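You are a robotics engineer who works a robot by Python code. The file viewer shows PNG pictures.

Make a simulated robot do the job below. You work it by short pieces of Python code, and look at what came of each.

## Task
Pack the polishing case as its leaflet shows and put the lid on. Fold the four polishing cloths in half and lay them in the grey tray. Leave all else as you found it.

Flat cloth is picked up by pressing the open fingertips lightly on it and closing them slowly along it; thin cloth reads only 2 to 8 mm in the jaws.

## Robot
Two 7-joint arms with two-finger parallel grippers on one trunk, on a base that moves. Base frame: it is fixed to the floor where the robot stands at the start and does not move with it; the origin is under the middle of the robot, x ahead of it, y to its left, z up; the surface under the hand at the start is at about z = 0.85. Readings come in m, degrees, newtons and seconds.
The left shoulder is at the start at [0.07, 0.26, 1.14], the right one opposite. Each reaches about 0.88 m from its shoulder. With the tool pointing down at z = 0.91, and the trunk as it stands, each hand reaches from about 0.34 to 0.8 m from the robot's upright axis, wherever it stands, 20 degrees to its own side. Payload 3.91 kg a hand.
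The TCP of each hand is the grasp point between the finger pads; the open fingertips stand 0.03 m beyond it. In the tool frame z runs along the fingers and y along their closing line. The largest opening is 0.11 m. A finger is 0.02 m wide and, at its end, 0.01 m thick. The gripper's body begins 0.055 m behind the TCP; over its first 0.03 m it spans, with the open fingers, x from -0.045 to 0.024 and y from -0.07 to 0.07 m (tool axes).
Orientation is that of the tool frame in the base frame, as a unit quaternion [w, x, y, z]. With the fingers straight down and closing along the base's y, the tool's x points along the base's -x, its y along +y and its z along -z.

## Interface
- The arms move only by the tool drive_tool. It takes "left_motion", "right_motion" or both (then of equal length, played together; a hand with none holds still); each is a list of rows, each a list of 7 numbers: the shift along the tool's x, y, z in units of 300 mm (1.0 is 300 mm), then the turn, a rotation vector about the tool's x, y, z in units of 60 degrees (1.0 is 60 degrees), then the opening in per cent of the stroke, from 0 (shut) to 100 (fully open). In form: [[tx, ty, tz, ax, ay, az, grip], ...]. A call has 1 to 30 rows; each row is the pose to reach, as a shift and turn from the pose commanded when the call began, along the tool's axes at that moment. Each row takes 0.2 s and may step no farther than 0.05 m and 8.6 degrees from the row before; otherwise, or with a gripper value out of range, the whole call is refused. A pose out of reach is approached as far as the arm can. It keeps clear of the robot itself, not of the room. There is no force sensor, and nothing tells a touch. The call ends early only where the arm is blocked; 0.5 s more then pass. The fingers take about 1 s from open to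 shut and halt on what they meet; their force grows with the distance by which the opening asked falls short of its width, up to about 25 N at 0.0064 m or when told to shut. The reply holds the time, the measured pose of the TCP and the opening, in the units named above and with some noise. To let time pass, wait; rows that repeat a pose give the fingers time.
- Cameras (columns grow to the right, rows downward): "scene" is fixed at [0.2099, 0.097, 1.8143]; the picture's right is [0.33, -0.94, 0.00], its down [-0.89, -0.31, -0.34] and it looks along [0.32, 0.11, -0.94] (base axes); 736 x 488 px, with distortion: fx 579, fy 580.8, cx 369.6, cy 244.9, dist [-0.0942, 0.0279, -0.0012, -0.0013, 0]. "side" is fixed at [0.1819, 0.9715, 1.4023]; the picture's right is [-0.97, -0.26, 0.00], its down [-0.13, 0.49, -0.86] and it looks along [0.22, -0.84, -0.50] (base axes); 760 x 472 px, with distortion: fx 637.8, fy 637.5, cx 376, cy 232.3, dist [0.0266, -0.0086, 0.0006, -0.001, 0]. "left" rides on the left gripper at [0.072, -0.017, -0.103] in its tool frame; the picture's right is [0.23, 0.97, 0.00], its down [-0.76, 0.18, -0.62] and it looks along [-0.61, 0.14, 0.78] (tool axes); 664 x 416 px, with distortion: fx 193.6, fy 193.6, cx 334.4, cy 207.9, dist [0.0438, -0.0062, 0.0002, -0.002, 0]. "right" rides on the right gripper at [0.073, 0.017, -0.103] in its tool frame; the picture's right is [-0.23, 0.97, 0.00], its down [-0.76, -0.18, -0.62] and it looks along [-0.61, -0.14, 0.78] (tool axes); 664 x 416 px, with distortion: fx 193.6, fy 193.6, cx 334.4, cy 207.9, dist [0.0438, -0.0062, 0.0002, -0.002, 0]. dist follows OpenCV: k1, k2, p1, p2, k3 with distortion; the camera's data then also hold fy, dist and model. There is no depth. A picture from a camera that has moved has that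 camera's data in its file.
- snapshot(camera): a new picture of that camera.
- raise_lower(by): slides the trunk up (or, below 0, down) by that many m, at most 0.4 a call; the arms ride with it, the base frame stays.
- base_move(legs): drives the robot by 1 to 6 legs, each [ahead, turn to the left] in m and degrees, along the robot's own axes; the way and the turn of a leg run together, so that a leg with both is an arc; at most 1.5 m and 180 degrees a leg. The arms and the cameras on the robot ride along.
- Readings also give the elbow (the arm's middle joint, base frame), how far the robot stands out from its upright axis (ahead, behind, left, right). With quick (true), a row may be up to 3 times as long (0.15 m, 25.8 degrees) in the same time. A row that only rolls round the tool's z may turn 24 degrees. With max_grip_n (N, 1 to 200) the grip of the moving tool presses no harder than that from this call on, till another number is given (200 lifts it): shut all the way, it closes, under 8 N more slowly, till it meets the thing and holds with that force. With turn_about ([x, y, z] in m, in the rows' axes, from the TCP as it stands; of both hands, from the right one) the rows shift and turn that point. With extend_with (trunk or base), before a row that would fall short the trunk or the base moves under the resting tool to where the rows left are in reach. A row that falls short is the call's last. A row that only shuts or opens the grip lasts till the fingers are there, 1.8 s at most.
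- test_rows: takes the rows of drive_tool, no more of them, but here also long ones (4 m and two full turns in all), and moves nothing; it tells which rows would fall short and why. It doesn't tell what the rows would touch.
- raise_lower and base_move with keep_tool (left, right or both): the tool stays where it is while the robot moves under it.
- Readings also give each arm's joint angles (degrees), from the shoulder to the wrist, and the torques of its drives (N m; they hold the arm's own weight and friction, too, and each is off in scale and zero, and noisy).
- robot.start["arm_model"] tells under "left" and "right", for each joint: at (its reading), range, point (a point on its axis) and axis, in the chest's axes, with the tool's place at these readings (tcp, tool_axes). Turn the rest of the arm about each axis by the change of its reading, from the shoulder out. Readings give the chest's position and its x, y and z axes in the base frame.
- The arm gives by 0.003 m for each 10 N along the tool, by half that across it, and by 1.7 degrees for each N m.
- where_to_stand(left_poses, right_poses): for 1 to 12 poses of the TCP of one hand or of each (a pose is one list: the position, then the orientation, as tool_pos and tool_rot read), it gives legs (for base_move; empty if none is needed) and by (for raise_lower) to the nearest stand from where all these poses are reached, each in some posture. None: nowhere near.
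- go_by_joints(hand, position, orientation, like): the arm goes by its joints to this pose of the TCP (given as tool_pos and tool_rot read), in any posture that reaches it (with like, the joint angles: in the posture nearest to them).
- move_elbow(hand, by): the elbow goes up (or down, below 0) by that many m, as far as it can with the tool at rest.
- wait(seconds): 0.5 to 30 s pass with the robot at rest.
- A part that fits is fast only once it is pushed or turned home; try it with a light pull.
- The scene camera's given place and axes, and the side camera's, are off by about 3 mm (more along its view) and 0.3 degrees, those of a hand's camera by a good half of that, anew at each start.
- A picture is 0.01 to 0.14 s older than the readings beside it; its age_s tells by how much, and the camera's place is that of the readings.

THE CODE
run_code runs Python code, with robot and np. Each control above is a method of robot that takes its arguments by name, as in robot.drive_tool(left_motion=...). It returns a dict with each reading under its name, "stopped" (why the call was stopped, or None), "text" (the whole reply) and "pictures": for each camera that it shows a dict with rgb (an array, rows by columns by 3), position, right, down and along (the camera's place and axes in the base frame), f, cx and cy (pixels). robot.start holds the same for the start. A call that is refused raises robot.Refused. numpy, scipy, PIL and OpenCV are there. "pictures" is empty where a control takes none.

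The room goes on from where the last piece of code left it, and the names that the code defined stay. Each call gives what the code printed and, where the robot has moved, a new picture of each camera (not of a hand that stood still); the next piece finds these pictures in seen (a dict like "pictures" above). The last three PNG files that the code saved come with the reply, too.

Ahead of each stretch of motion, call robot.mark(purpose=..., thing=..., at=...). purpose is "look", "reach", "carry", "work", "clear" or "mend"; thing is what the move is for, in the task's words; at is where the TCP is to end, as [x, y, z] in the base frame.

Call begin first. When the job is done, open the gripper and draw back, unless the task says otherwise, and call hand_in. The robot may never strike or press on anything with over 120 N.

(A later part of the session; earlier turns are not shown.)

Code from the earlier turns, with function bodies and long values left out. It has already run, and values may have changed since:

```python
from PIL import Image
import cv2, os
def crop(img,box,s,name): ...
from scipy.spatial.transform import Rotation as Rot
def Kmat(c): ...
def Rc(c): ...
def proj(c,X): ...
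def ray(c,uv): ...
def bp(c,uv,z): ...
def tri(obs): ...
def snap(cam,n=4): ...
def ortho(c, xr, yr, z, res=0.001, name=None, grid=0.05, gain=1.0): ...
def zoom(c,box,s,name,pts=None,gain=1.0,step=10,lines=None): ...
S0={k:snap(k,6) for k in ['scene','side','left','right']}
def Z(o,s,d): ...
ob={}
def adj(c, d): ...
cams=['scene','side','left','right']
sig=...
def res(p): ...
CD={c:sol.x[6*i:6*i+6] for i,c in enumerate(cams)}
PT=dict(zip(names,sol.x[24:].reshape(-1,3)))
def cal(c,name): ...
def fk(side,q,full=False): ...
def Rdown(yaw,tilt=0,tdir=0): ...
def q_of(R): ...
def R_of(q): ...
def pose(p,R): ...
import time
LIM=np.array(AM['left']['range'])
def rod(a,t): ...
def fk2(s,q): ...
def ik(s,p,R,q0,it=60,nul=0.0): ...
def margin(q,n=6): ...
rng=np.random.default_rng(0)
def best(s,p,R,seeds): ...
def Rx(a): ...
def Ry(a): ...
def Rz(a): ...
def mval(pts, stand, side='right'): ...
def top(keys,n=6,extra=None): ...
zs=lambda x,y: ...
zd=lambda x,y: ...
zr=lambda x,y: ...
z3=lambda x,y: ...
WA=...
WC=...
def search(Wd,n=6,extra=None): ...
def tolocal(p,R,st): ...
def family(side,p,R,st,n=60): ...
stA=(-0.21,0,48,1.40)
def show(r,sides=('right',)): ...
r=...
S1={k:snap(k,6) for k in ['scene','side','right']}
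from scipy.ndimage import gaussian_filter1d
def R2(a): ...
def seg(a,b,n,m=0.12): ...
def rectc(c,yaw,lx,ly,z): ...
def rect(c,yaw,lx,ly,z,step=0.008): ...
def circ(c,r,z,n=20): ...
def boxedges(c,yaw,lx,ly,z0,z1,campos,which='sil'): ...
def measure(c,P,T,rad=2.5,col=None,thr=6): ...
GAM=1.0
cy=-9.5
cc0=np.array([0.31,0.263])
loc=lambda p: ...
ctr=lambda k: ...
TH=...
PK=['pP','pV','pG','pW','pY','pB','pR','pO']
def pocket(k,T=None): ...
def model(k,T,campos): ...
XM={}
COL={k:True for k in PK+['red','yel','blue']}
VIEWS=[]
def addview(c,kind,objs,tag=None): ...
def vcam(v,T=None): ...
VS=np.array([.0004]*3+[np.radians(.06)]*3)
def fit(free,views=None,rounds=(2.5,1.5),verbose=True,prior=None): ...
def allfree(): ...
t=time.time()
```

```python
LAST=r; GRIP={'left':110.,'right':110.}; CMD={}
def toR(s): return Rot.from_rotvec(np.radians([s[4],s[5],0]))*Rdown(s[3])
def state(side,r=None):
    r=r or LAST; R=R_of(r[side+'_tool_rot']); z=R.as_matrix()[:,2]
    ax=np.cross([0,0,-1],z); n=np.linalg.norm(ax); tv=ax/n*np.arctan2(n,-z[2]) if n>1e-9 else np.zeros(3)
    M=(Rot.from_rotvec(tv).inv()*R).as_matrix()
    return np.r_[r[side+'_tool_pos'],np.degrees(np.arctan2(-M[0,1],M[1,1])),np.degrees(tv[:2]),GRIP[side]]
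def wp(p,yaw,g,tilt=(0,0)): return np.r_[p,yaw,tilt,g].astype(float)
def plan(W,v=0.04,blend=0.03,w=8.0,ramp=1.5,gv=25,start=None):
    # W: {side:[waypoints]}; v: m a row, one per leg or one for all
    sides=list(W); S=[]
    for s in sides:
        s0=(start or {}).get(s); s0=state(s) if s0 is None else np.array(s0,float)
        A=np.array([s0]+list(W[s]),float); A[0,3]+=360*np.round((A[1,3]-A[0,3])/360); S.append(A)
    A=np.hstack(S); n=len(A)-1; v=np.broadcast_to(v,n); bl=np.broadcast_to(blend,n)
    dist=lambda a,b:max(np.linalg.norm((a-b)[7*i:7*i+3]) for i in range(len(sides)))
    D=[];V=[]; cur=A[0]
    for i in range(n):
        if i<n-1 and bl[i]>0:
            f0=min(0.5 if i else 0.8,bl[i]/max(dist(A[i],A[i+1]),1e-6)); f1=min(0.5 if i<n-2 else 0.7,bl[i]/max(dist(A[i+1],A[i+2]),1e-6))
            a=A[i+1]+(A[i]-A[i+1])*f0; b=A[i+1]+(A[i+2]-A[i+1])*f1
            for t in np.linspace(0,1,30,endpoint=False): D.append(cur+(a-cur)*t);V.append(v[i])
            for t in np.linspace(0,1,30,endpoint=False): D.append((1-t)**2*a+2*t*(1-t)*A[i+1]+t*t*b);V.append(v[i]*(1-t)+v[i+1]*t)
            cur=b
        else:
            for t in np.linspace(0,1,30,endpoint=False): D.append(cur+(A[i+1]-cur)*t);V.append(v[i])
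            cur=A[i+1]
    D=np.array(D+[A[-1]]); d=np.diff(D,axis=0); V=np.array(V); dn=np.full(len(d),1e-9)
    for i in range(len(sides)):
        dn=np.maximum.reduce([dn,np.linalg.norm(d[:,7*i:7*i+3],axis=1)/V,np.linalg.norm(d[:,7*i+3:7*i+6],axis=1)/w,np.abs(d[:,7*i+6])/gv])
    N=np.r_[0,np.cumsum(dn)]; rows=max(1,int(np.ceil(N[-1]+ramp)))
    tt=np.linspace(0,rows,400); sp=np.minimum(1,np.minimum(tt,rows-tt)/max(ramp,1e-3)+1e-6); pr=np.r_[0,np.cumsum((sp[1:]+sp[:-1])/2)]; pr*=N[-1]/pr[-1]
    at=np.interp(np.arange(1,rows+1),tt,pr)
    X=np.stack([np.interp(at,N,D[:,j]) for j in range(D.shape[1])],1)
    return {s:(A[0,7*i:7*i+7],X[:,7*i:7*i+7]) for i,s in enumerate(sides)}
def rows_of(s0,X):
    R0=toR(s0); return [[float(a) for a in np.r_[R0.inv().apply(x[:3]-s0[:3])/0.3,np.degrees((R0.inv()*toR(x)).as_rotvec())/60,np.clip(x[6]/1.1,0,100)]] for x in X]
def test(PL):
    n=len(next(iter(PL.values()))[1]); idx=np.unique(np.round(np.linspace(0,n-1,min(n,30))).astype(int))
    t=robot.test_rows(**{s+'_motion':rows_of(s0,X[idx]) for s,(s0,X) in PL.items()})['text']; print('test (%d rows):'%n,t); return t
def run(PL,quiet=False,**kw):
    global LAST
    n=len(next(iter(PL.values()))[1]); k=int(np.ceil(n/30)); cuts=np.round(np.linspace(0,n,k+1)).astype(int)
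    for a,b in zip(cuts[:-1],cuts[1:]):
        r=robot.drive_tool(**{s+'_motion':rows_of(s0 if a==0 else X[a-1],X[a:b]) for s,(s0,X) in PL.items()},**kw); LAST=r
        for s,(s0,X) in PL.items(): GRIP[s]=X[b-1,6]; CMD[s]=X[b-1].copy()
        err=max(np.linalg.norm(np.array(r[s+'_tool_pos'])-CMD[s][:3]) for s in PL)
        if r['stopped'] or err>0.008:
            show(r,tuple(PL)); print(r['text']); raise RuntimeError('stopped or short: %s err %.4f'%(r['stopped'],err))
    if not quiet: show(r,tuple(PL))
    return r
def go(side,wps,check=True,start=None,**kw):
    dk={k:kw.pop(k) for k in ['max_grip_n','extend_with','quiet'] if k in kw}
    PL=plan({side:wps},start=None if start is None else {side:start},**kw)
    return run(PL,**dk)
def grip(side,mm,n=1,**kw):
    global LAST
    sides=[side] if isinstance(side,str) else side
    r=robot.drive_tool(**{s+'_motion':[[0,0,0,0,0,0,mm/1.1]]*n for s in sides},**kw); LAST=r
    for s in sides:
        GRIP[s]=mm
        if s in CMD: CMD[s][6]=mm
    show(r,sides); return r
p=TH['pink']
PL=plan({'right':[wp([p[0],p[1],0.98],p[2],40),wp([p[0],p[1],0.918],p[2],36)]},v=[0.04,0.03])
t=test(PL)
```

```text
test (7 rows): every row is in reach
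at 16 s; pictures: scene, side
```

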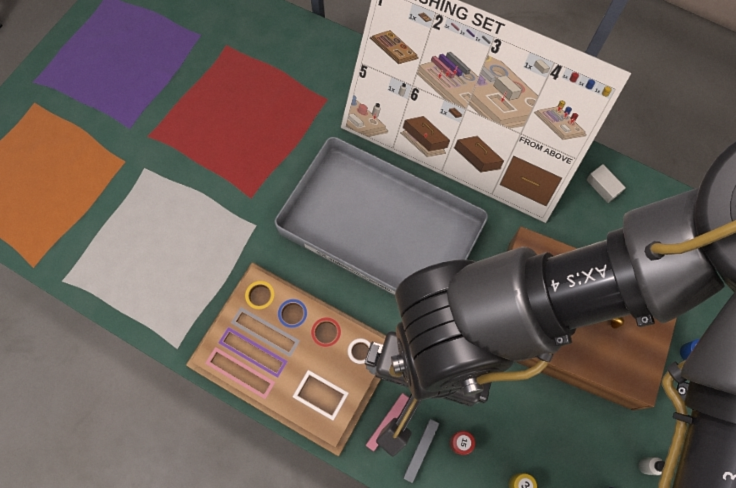

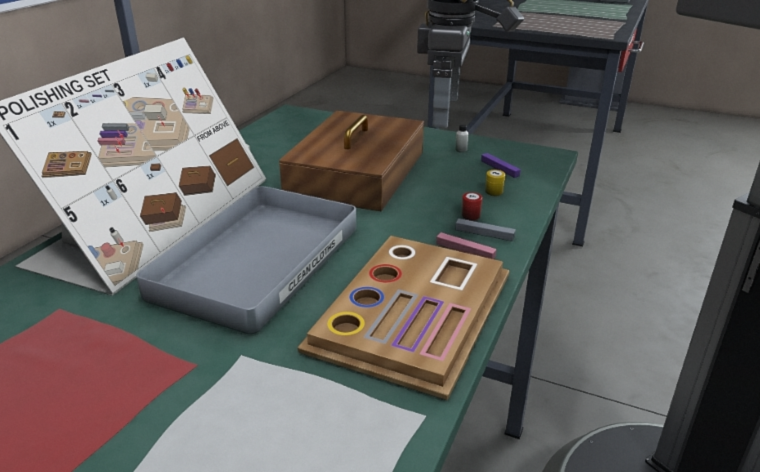

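```python
robot.mark(purpose='reach',thing='pink stick',at=[p[0],p[1],0.889])
run(PL)
h=snap('right',4)
def overlay(v,name,objs=None,box=None,s=2.2,gain=1.0):
    c=vcam(v); pts=np.vstack([model(k,TH,c['position'])[0] for k in (objs or v['objs'])])
    zoom(c,box or (0,0,c['rgb'].shape[1],c['rgb'].shape[0]),s,name,pts=pts,step=20,gain=gain)
v=addview(h,'right',['pink','grey','red','pW','pO','pR','pB','pY'])
overlay(v,'a.png')
```

```text
t 18.1 stopped None base [-0.2036, -0.0036, 50.3] chest z 1.3993
  right [0.2641 0.0778 0.9178] yaw -17.1 tilt 0.3 w 0.0359 q [77.8, 43.7, -126.0, 116.2, -51.8, -26.0, -136.6] el [0.409, -0.054, 1.32]
at 18 s; pictures: scene, right, side, a.png
```

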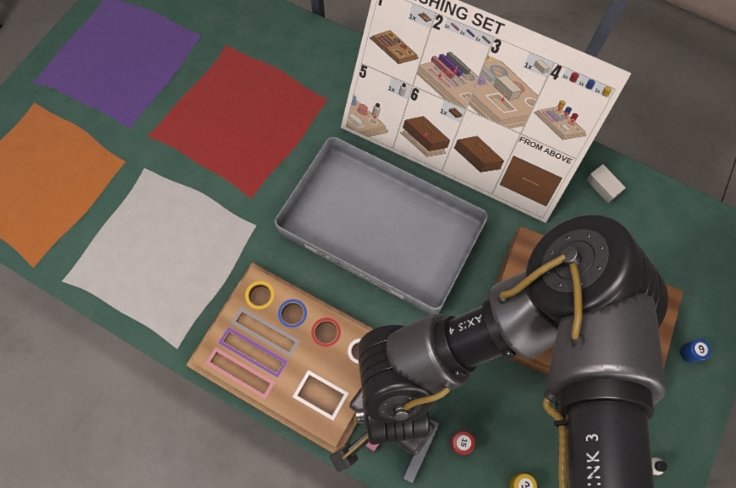

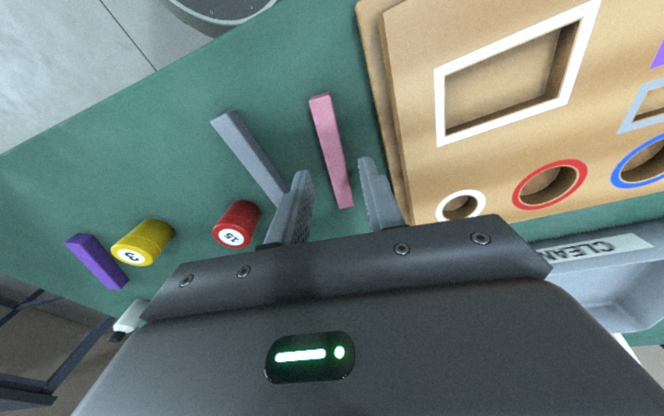

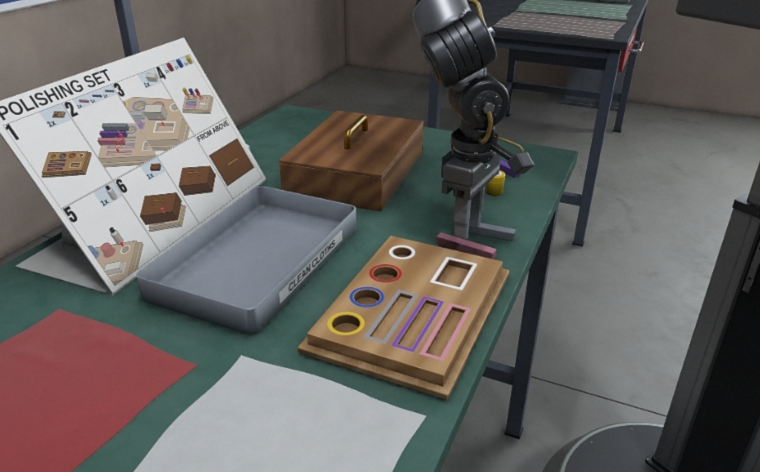

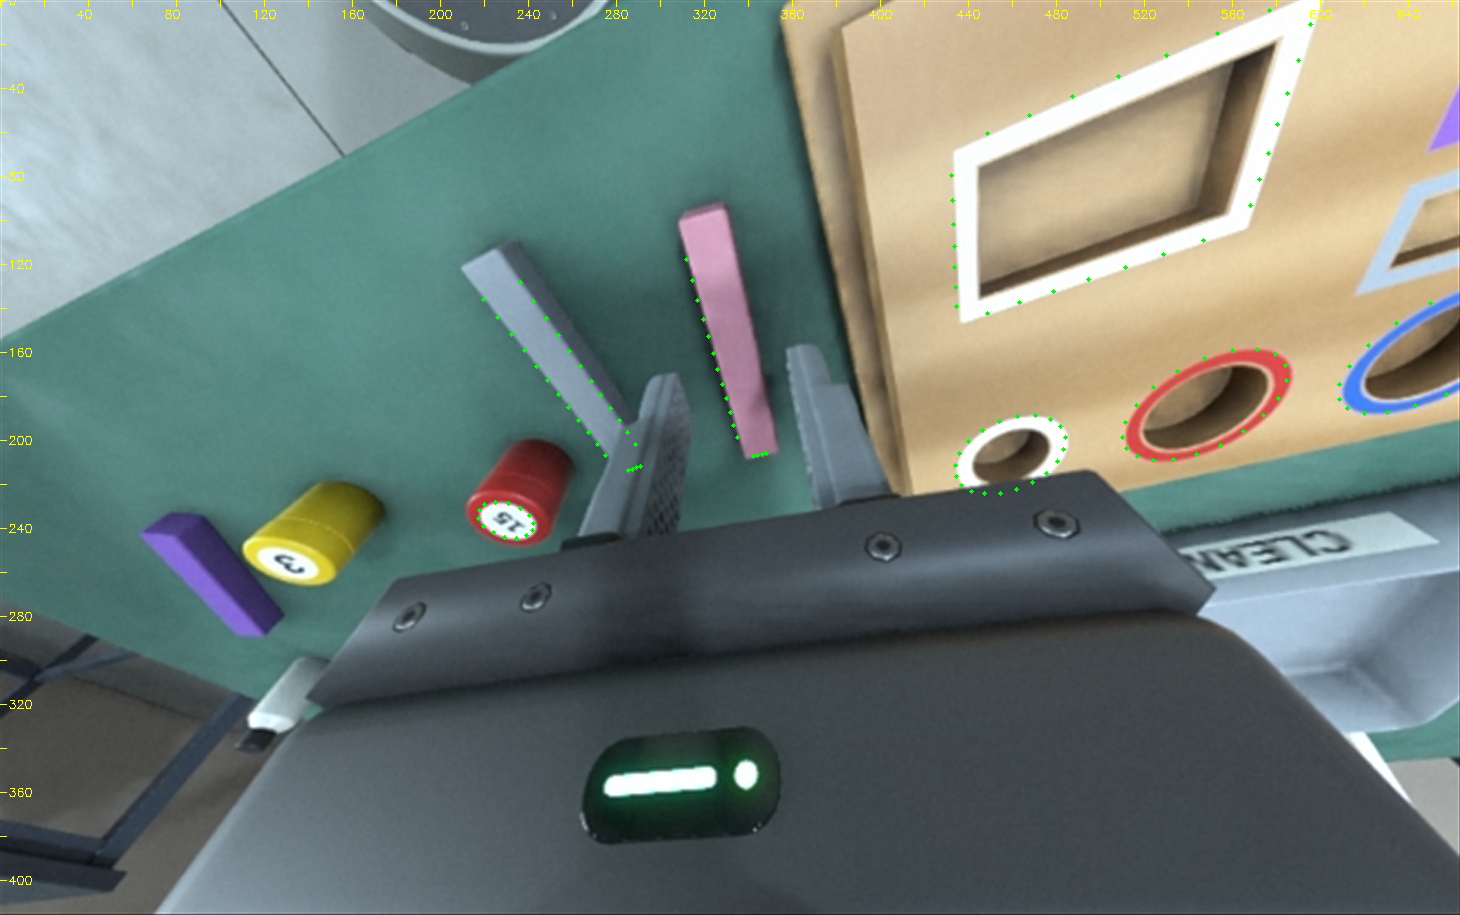

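```python
def boxedges(c,yaw,lx,ly,z0,z1,campos,which='sil'):
    T=rectc(c,yaw,lx,ly,z1);B=rectc(c,yaw,lx,ly,z0); o=[]
    for i in range(4):
        d=T[(i+1)%4]-T[i]; l=np.linalg.norm(d); n=np.array([d[1],-d[0],0])/l; v=campos-(T[i]+d/2); vis=n@v/np.linalg.norm(v)
        k=12 if l>0.09 else 7 if l>0.028 else 4; m=0.1 if k>4 else 0.25
        wide=vis*(z1-z0)/np.linalg.norm(v)*(193 if campos[2]<1.35 else 600)
        if wide<0.3 or wide>2.8: o.append(seg(T[i],T[(i+1)%4],k,m))
        elif wide<1.2: o.append(seg((T[i]+B[i])/2,(T[(i+1)%4]+B[(i+1)%4])/2,k,m))
    return np.vstack([a for a,b in o]),np.vstack([b for a,b in o])
def toolframe(r,side): return np.array(r[side+'_tool_pos']),R_of(r[side+'_tool_rot']).as_matrix()
def fingers(r,side):
    P,R=toolframe(r,side); w=r[side+'_width']/2; L=[]
    for s in(1,-1):
        L.append([P+R@np.array([x,s*y,0.03]) for x,y in [(.01,w),(.01,w+.01),(-.01,w+.01),(-.01,w),(.01,w)]])
        L.append([P+R@np.array([.01,s*w,z]) for z in (0.03,-0.02)])
    return L
def gmask(r,side,c):
    P,R=toolframe(r,side); w=r[side+'_width']/2; m=np.zeros(c['rgb'].shape[:2],np.uint8)
    for s in(1,-1):
        for z0,z1,th in[(0.031,0.01,.011),(0.014,-0.055,.017)]:
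            u=proj(c,np.array([P+R@np.array([x,s*y,z]) for x in(.011,-.011) for y in(w-.001,w+th) for z in(z0,z1)]))
            cv2.fillConvexPoly(m,cv2.convexHull(u.astype(np.float32)).astype(np.int32),1)
    poly=np.array([(70,416),(138,318),(178,260),(497,212),(555,268),(545,280),(664,390),(664,416)])
    if side=='left': poly=np.array([(0,416),(0,400),(125,280),(113,258),(170,214),(490,262),(530,320),(600,416)])
    cv2.fillPoly(m,[poly],1)
    return cv2.dilate(m,np.ones((7,7),np.uint8))>0
v['mask']=gmask(LAST,'right',vcam(v)); v['rs']=1.3
PRI={'case':(TH['case'].copy(),np.array([1e-5,1e-5,1,.01]))}
fit(allfree()+['case','lay','pink','grey','purple','sdim','red','yel','pdim'],rounds=(3,1.5),prior=PRI)
for k in PK: print(k,pocket(k))
c=vcam(v)
zoom(c,(270,80,420,240),7,'a.png',lines=fingers(LAST,'right')+[np.vstack([rectc(TH['pink'][:2],TH['pink'][2],*TH['sdim'])]*2)[:5]])
zoom(c,(420,0,664,240),5,'b.png')
zoom(cal(seen['side'],'side'),(420,170,530,270),10,'c.png',lines=fingers(LAST,'right'),gain=1.4)
```

```text
code14:39: RuntimeWarning: invalid value encountered in divide
  G=d@(st/np.linalg.norm(st))
code14:84: RuntimeWarning: invalid value encountered in cast
  ui=np.clip(np.round(u).astype(int),0,[c['rgb'].shape[1]-1,c['rgb'].shape[0]-1]); ok&=~v['mask'][ui[:,1],ui[:,0]]
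v0 scene pP:32/0.06 pV:32/0.10 pG:32/0.19 pW:28/0.14 pY:20/0.13 pB:20/0.03 pR:20/0.09 pO:20/0.19 pink:32/0.09
v1 scene pP:32/0.05 pV:32/0.12 pG:32/0.21 pW:28/0.12 pY:20/0.13 pB:20/0.04 pR:20/0.08 grey:32/0.09 red:14/0.06
v2 side pP:32/0.03 pV:32/0.12 pG:32/0.20 pW:28/0.05 pY:20/0.18 pB:20/0.08 pR:20/0.11 pO:20/0.07 pink:28/0.10 grey:32/0.14 purple:31/0.14 red:14/0.15 yel:14/0.45
v3 left pG:32/0.15 pV:15/0.11 pY:20/0.20 pB:20/0.09 pR:20/0.13
v4 right pV:32/0.20 pG:32/0.12 pW:28/0.07 pY:20/0.20 pB:20/0.07 pR:20/0.12 pO:20/0.15 pink:32/0.23 grey:28/0.22 purple:16/0.07 red:14/0.06 yel:14/0.09
v5 right pP:17/0.03 pV:32/0.21 pG:32/0.15 pW:28/0.17 pY:20/0.29 pB:20/0.09 pR:20/0.09 pO:20/0.09 pink:32/0.14 grey:32/0.15 purple:16/0.04 red:14/0.06 yel:14/0.04
v6 right pink:28/0.11 grey:21/0.06 red:14/0.11 pW:28/0.07 pO:13/0.05 pR:20/0.07 pB:10/0.13
c_scene [2.6 0.3 3. ] [-0.19  0.37  0.02]
c_side [-0.   3.  -0.5] [-0.13  0.12 -0.05]
c_left [ 0.4 -0.7  3. ] [ 0.02 -0.07 -0.13]
c_right [ 0.1 -1.1  5.3] [-0.03 -0.1  -0.04]
v3 [ 0.  -0.   0.1] [ 0.   -0.01 -0.02]
v4 [-0.2  0.2 -0. ] [-0.02  0.04 -0.04]
v5 [ 0.2  0.  -0.2] [ 0.   -0.    0.03]
v6 [ 0.  -0.3  0.3] [ 0.01 -0.05  0.  ]
case [ 0.31    0.263  -9.6697  0.8767] sd [0.     0.     0.1079 0.0012]
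lay [-0.0621  0.053  -0.0239  0.0529  0.0141  0.053  -0.0289 -0.0774  0.0621  0.094   0.0622  0.0299  0.0622 -0.0343  0.0623 -0.0985  0.0306  0.1151  0.049
  0.0752  0.024   0.0206] sd [0.001  0.0009 0.001  0.0009]
pink [  0.2656   0.0768 -16.9449] sd [0.0011 0.001  0.1544]
grey [ 0.2413  0.0132 -7.2775] sd [0.0011 0.0011 0.173 ]
purple [  0.2408  -0.2633 -41.4947] sd [0.0014 0.0015 0.2476]
sdim [0.0999 0.0158 0.8612] sd [0.0002 0.0001 0.0012]
red [ 0.2724 -0.0423] sd [0.0012 0.0011]
yel [ 0.2418 -0.1496] sd [0.0013 0.0013]
pdim [0.0113 0.8867] sd [0.0001 0.0013]
pP [0.2577 0.3256]
pV [0.2953 0.3192]
pG [0.3328 0.3129]
pW [0.2685 0.1916]
pY [0.387  0.3453]
pB [0.3764 0.2821]
pR [0.3656 0.2188]
pO [0.3549 0.1555]
at 18 s; pictures: a.png, b.png, c.png
```

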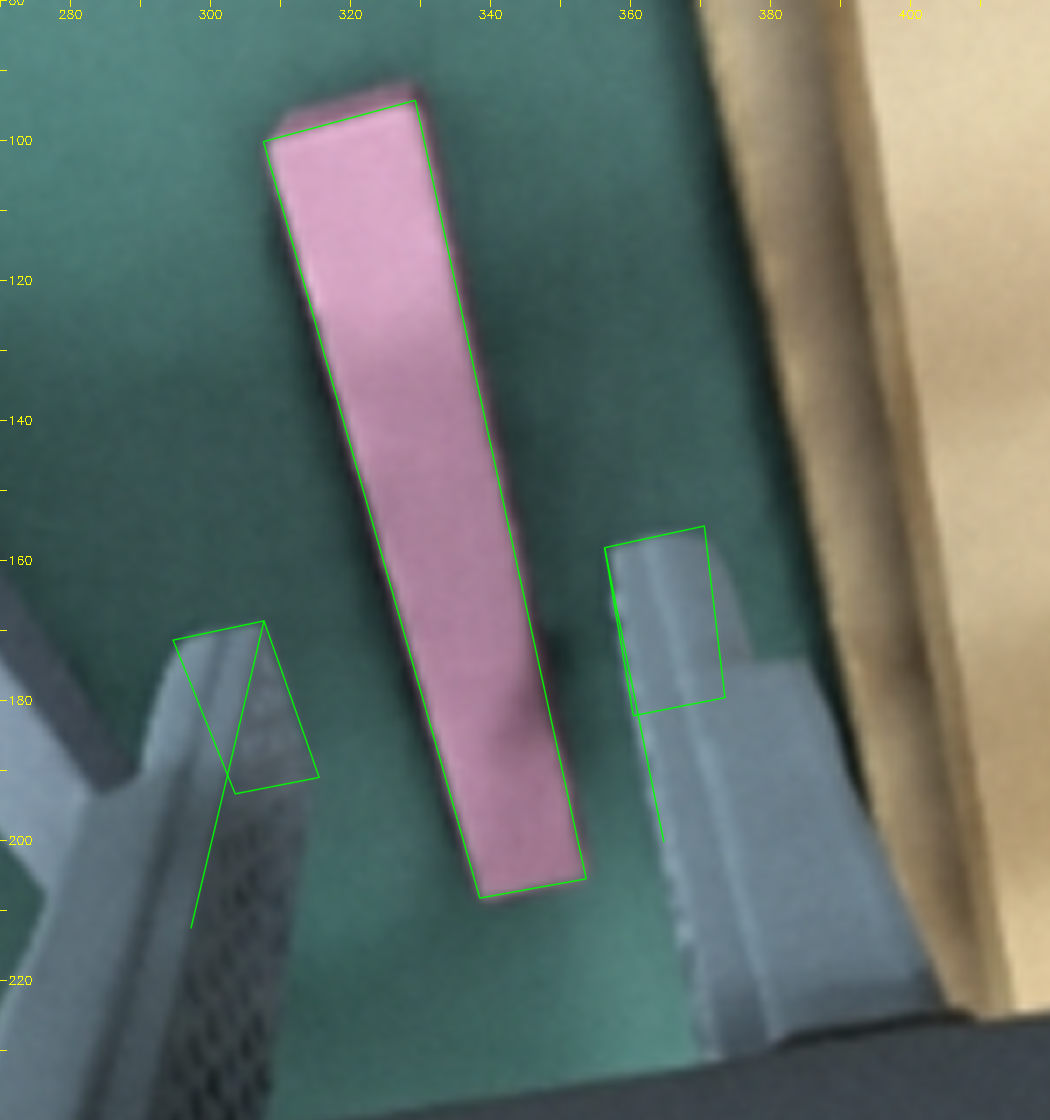

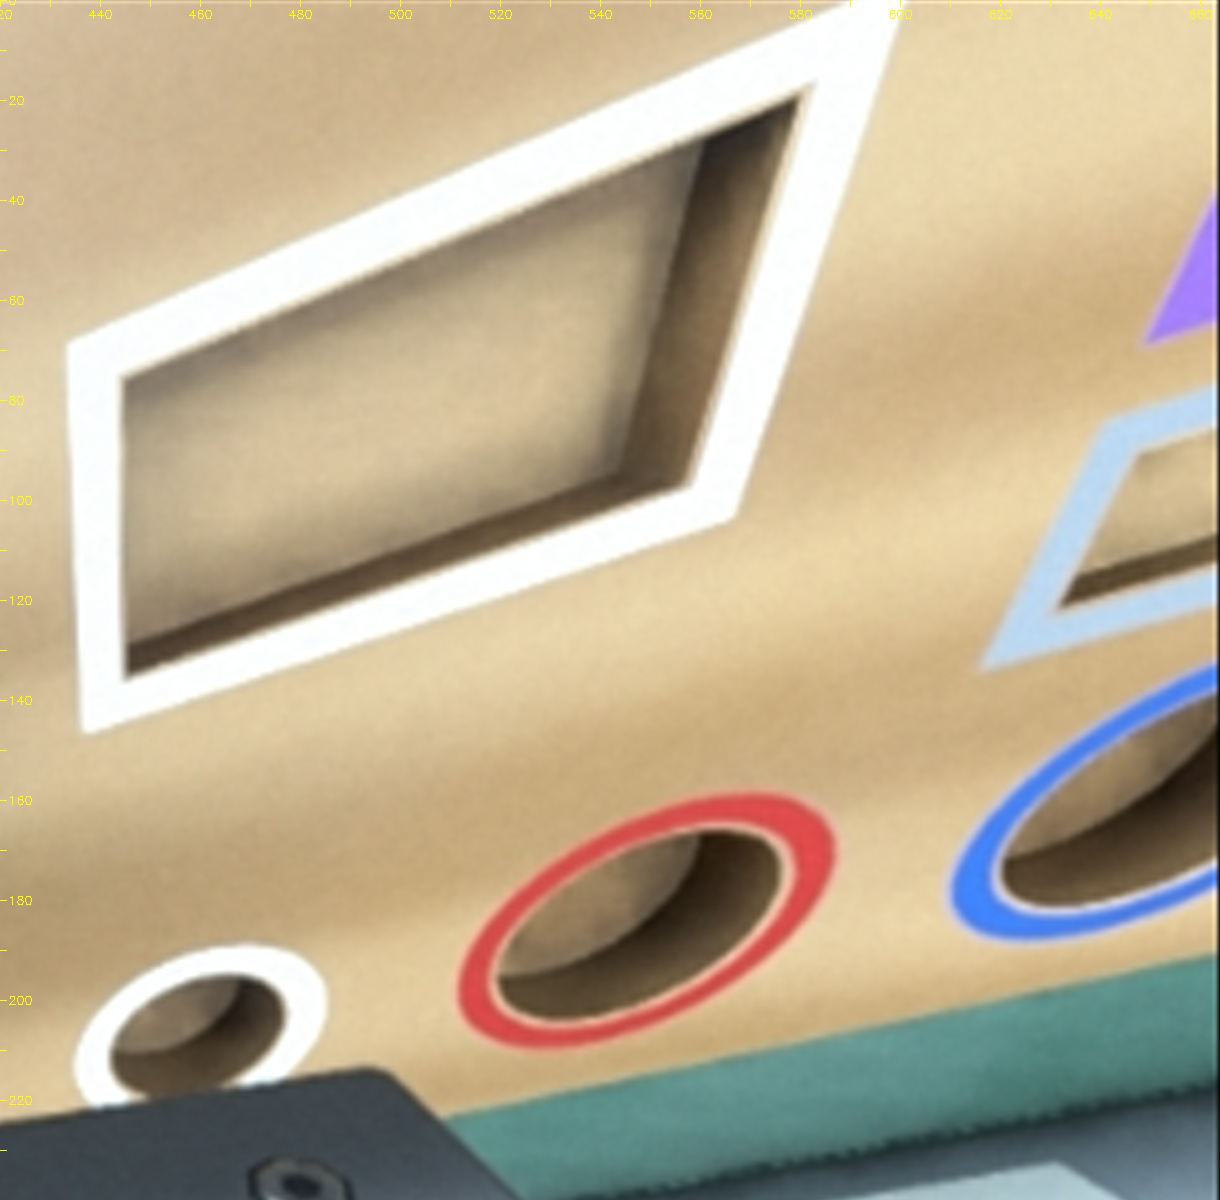

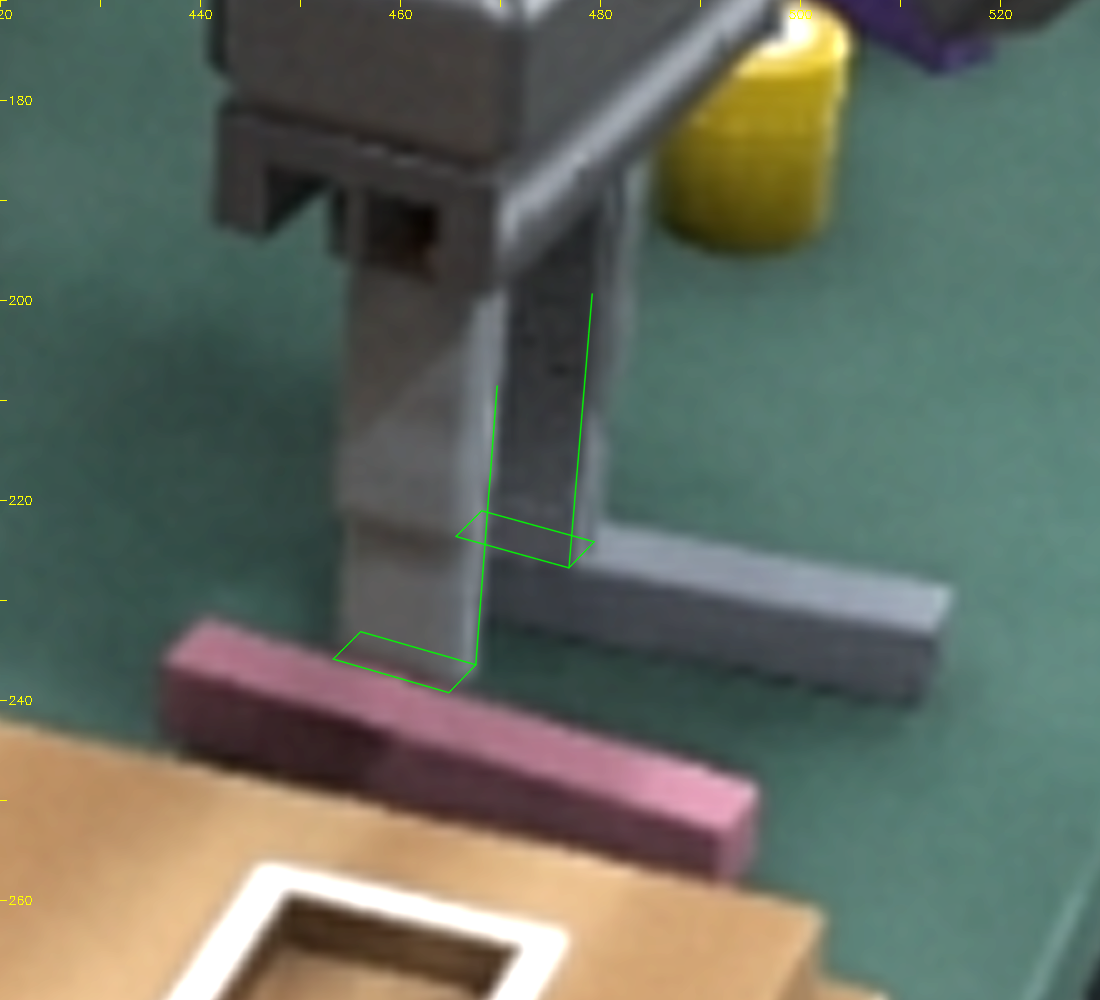

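```python
r0=robot.start
a=zoom(adj(S0['right'],TH['c_right']),(190,130,500,270),4.5,None,lines=fingers(r0,'right'))
b=zoom(S0['right'],(190,130,500,270),4.5,None,lines=fingers(r0,'right'))
Image.fromarray(np.vstack([a,b])).save('a.png')
a=zoom(adj(S0['left'],TH['c_left']),(170,130,480,270),4.5,None,lines=fingers(r0,'left'),gain=1.5)
b=zoom(S0['left'],(170,130,480,270),4.5,None,lines=fingers(r0,'left'),gain=1.5)
Image.fromarray(np.vstack([a,b])).save('b.png')
a=zoom(adj(S0['side'],TH['c_side']),(270,250,370,380),8,None,lines=fingers(r0,'left'),gain=1.3)
b=zoom(adj(S0['scene'],TH['c_scene']),(140,200,240,330),8,None,lines=fingers(r0,'left'),gain=1.3)
Image.fromarray(np.hstack([a,b])).save('c.png')
```

```text
at 18 s; pictures: a.png, b.png, c.png
```

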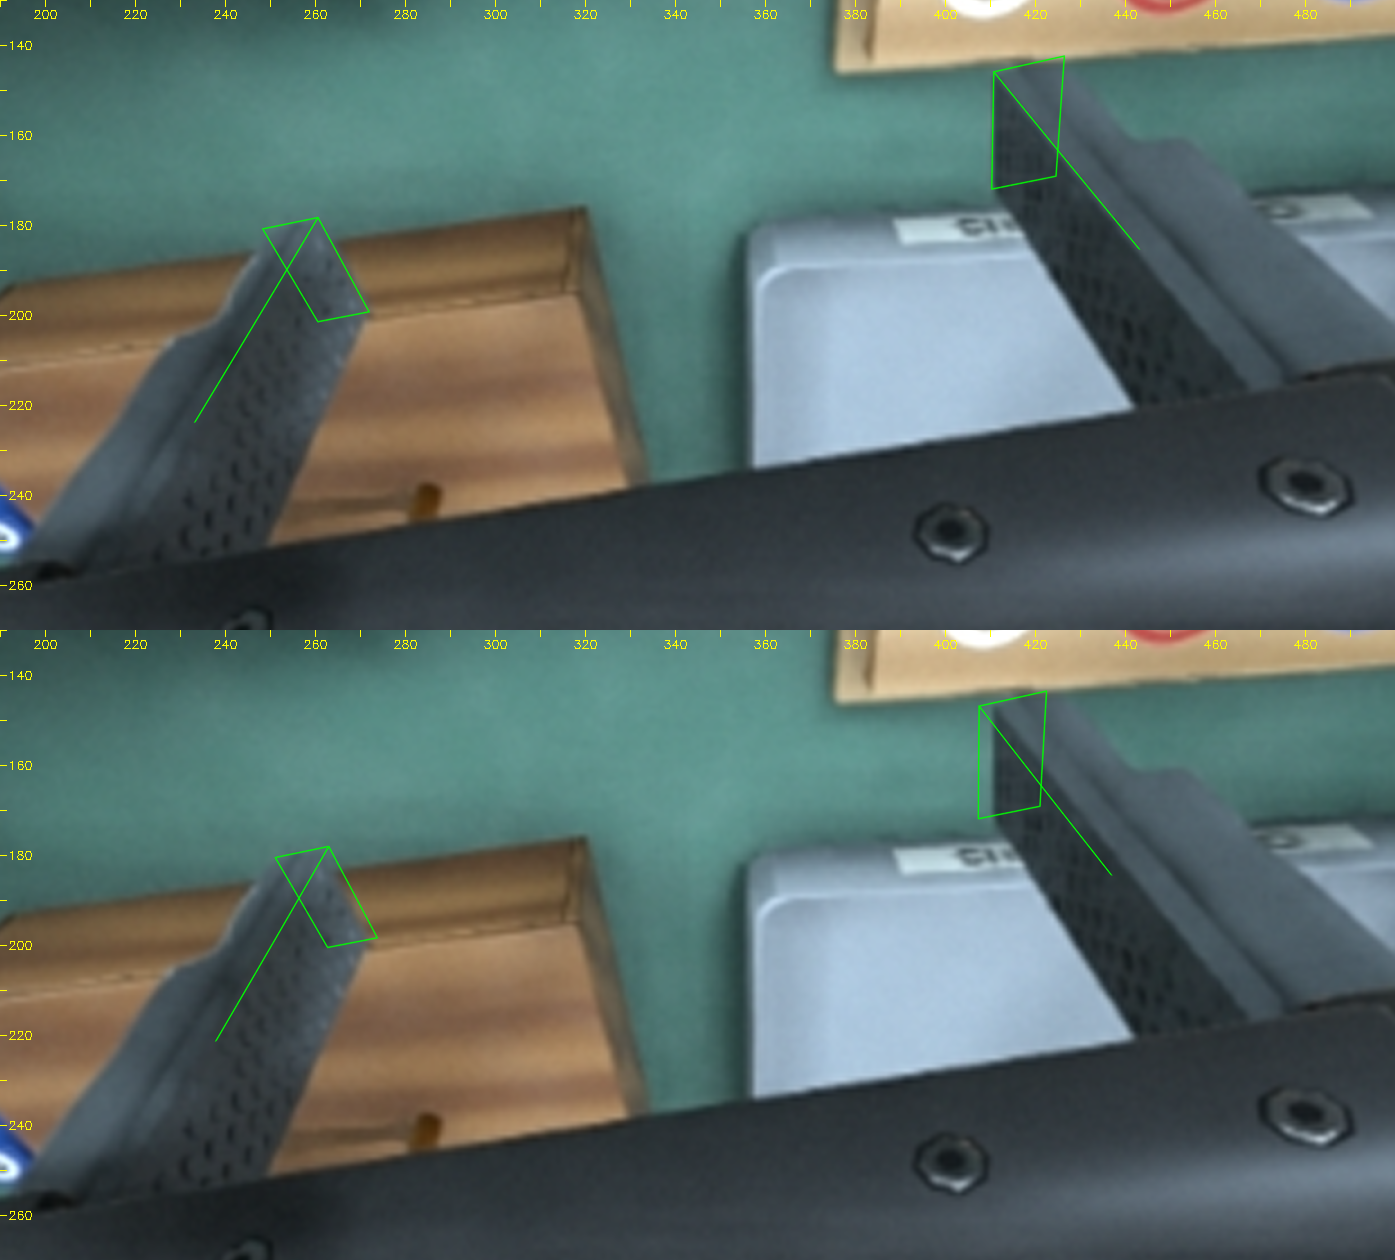

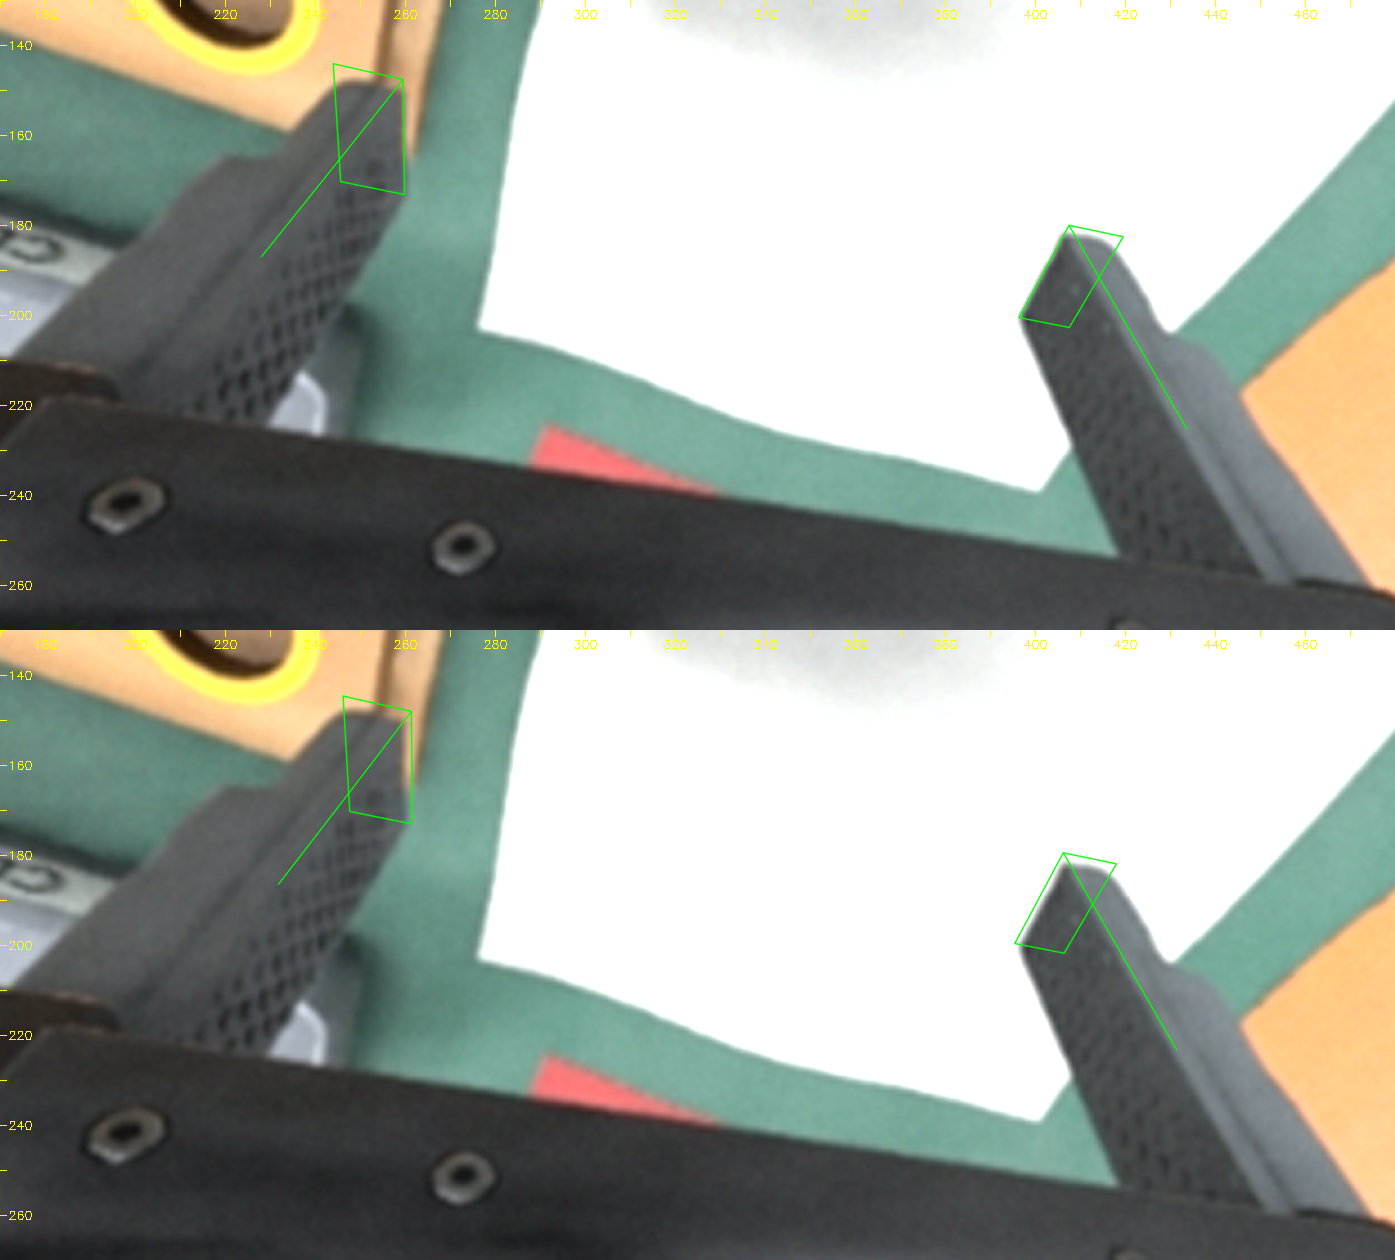

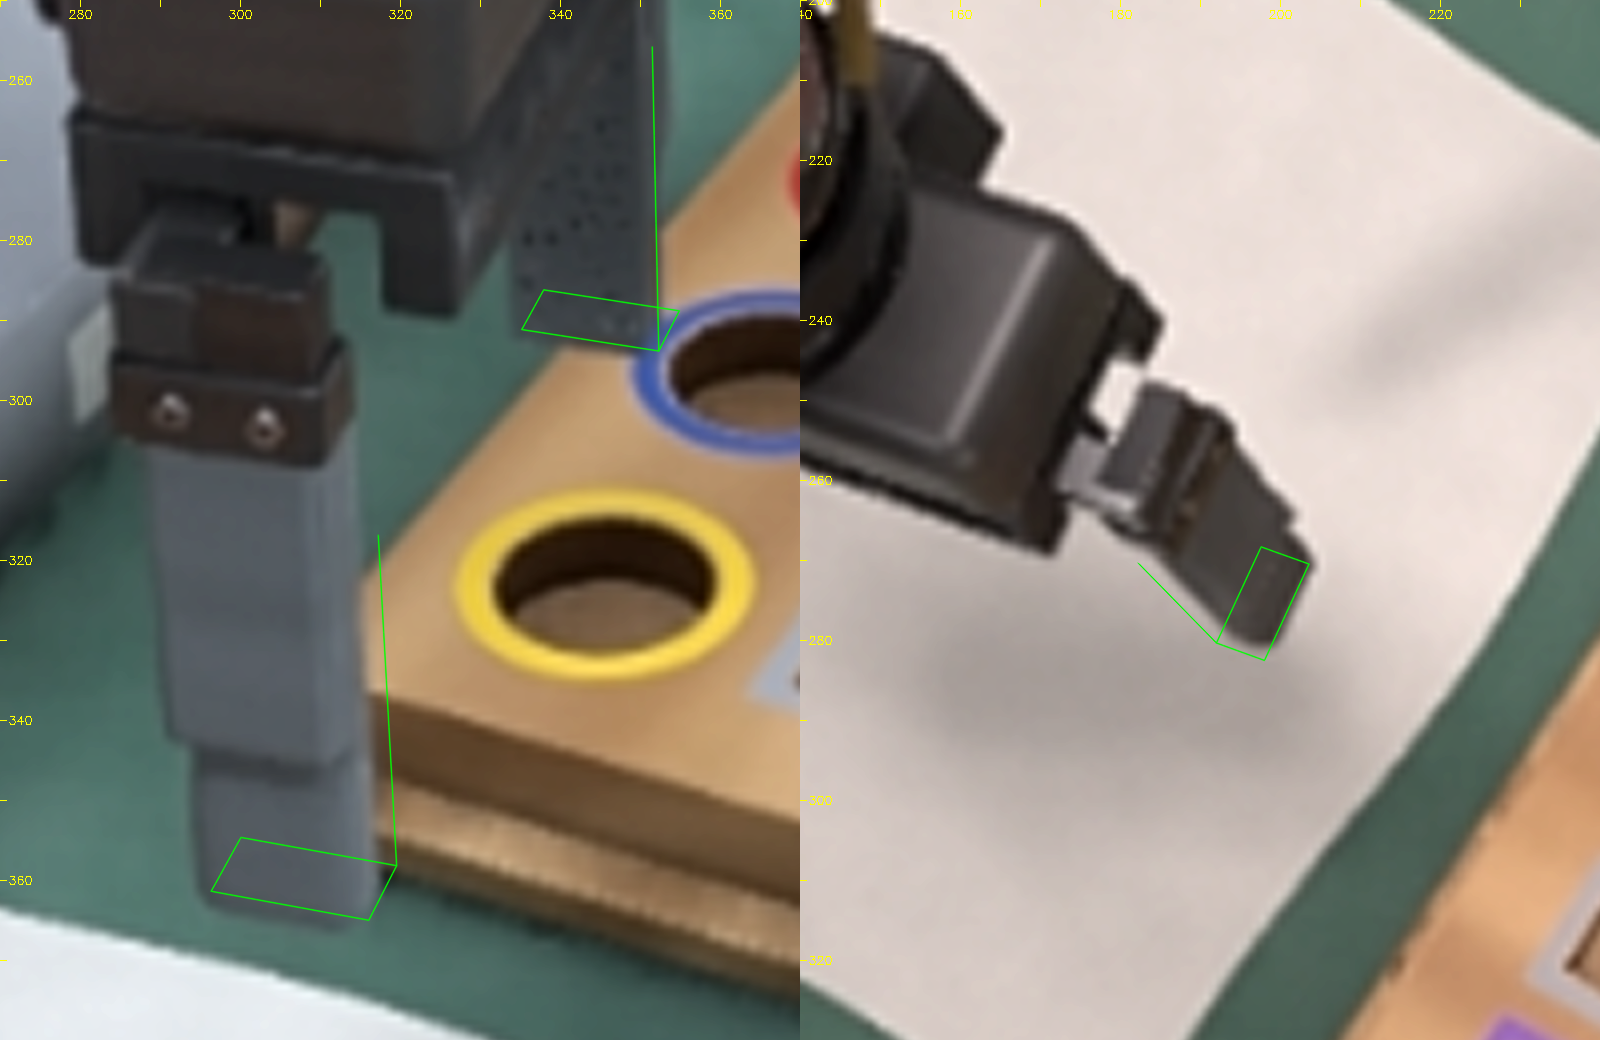

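```python
def depth(c,top,bot,z):
    P=bp(c,top,z); zz=np.linspace(z-0.08,z,801); u=proj(c,np.c_[np.tile(P[:2],(801,1)),zz]); e=np.linalg.norm(u-bot,axis=1); return P.round(4),round(z-zz[e.argmin()],4),round(e.min(),2)
ZC=TH['case'][3]; c=vcam(v); zb=lambda x,y:(420+x/5,y/5)
print('block',depth(c,zb(688,483),zb(617,470),ZC),depth(c,zb(800,96),zb(702,140),ZC),bp(c,[zb(122,380),zb(124,680)],ZC))
c5=vcam(VIEWS[3]); zl=lambda x,y:(x/4.2,y/4.2)
print('stick pocket',depth(c5,zl(406,39),zl(436,50),ZC),bp(c5,[zl(433,156),zl(969,388),zl(974,306)],ZC))
c2=vcam(VIEWS[2]); zd2=lambda x,y:(300+x/5.5,200+y/5.5)
print('stick pocket',depth(c2,zd2(835,586),zd2(834,605),ZC), 'pot',depth(c2,zd2(251,631),zd2(252,671),ZC),'bottle',depth(c2,zd2(559,259),zd2(559,290),ZC))
zs3=lambda x,y:(400+x/7,100+y/7)
print('stick h',depth(c2,zs3(793,933),zs3(788,982),TH['sdim'][2]),depth(c2,zs3(799,497),zs3(796,541),TH['sdim'][2]))
print('flange',depth(c2,zd2(793,963),zd2(784,1021),ZC),depth(c2,zd2(809,1074),zd2(807,1098),ZC-0.02))
CAM={k:adj(S1[k],TH['c_'+k]) for k in ['scene','side']}
print('cloth',tri([(CAM['scene'],ob['scene']['cwNR']),(CAM['side'],ob['side']['cwNR']),(c5,ob['left']['cwNR'])]))
print('cloth',tri([(CAM['side'],ob['side']['cwFR']),(c5,ob['left']['cwFR']),(vcam(VIEWS[4]),ob['right']['cwFR'])]))
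```

```text
block (array([0.2915, 0.2194, 0.8767]), np.float64(0.0103), np.float64(0.09)) (array([0.2557, 0.225 , 0.8767]), np.float64(0.0115), np.float64(6.11)) [[0.2451 0.1634 0.8767]
 [0.2813 0.1572 0.8767]]
stick pocket (array([0.315 , 0.2645, 0.8767]), np.float64(0.0067), np.float64(1.34)) [[0.3335 0.2609 0.8767]
 [0.3499 0.3628 0.8767]
 [0.3324 0.3658 0.8767]]
stick pocket (array([0.2582, 0.2749, 0.8767]), np.float64(0.0058), np.float64(0.08)) pot (array([0.3919, 0.329 , 0.8767]), np.float64(0.0122), np.float64(0.02)) bottle (array([0.3578, 0.1427, 0.8767]), np.float64(0.0104), np.float64(0.15))
stick h (array([0.1928, 0.0272, 0.8612]), np.float64(0.0136), np.float64(0.18)) (array([ 0.2097, -0.223 ,  0.8612]), np.float64(0.0138), np.float64(0.34))
flange (array([0.2463, 0.409 , 0.8767]), np.float64(0.0167), np.float64(0.86)) (array([0.2399, 0.42  , 0.8567]), np.float64(0.007), np.float64(0.03))
cloth (array([0.2592, 0.4479, 0.8461]), [array([ 0.1, -0. ]), array([-0.5, -0. ]), array([ 0.2, -1. ])])
cloth (array([0.5088, 0.408 , 0.848 ]), [array([-0.5, -0.5]), array([ 0.1, -0.1]), array([-0.1, -0.4])])
at 18 s; pictures: none, as the robot has not moved
```

```python
ZT=0.8465
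p=TH['pink'].copy(); ZG=TH['sdim'][2]-0.007+0.03
robot.mark(purpose='reach',thing='pink stick',at=[p[0],p[1],ZG])
go('right',[wp([p[0],p[1],ZG],p[2],32)],v=0.02)
grip('right',0)
hg=snap('right',3); rg=LAST
pk=pocket('pP'); yw=TH['case'][2]-90
PL=plan({'right':[wp([p[0],p[1],0.945],p[2],0),wp([*pk,0.945],yw,0),wp([*pk,0.923],yw,0)]},v=[0.03,0.04,0.015],blend=[0.02,0.015,0])
t=test(PL)
if 0.010<LAST['right_width']<0.018 and 'every row' in t:
    robot.mark(purpose='carry',thing='pink stick',at=[*pk,0.9085])
    run(PL)
h=snap('right',4)
```

```text
t 19.4 stopped None base [-0.2036, -0.0036, 50.3] chest z 1.3992
  right [0.2654 0.077  0.8845] yaw -16.4 tilt 0.1 w 0.0319 q [73.3, 42.6, -126.2, 110.9, -47.8, -27.2, -141.4] el [0.403, -0.053, 1.297]
t 20.2 stopped None base [-0.2036, -0.0036, 50.3] chest z 1.3992
  right [0.2655 0.0771 0.8843] yaw -16.6 tilt 0.1 w 0.0152 q [73.3, 42.5, -126.2, 110.9, -47.8, -27.2, -141.4] el [0.402, -0.052, 1.297]
test (15 rows): every row is in reach
t 23.7 stopped None base [-0.2036, -0.0036, 50.3] chest z 1.3998
  right [0.2583 0.3247 0.9233] yaw -99.7 tilt 0.5 w 0.0152 q [75.1, 13.6, -108.9, 72.1, -64.3, -7.6, -60.8] el [0.319, 0.124, 1.294]
at 24 s; pictures: scene, right, side
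```

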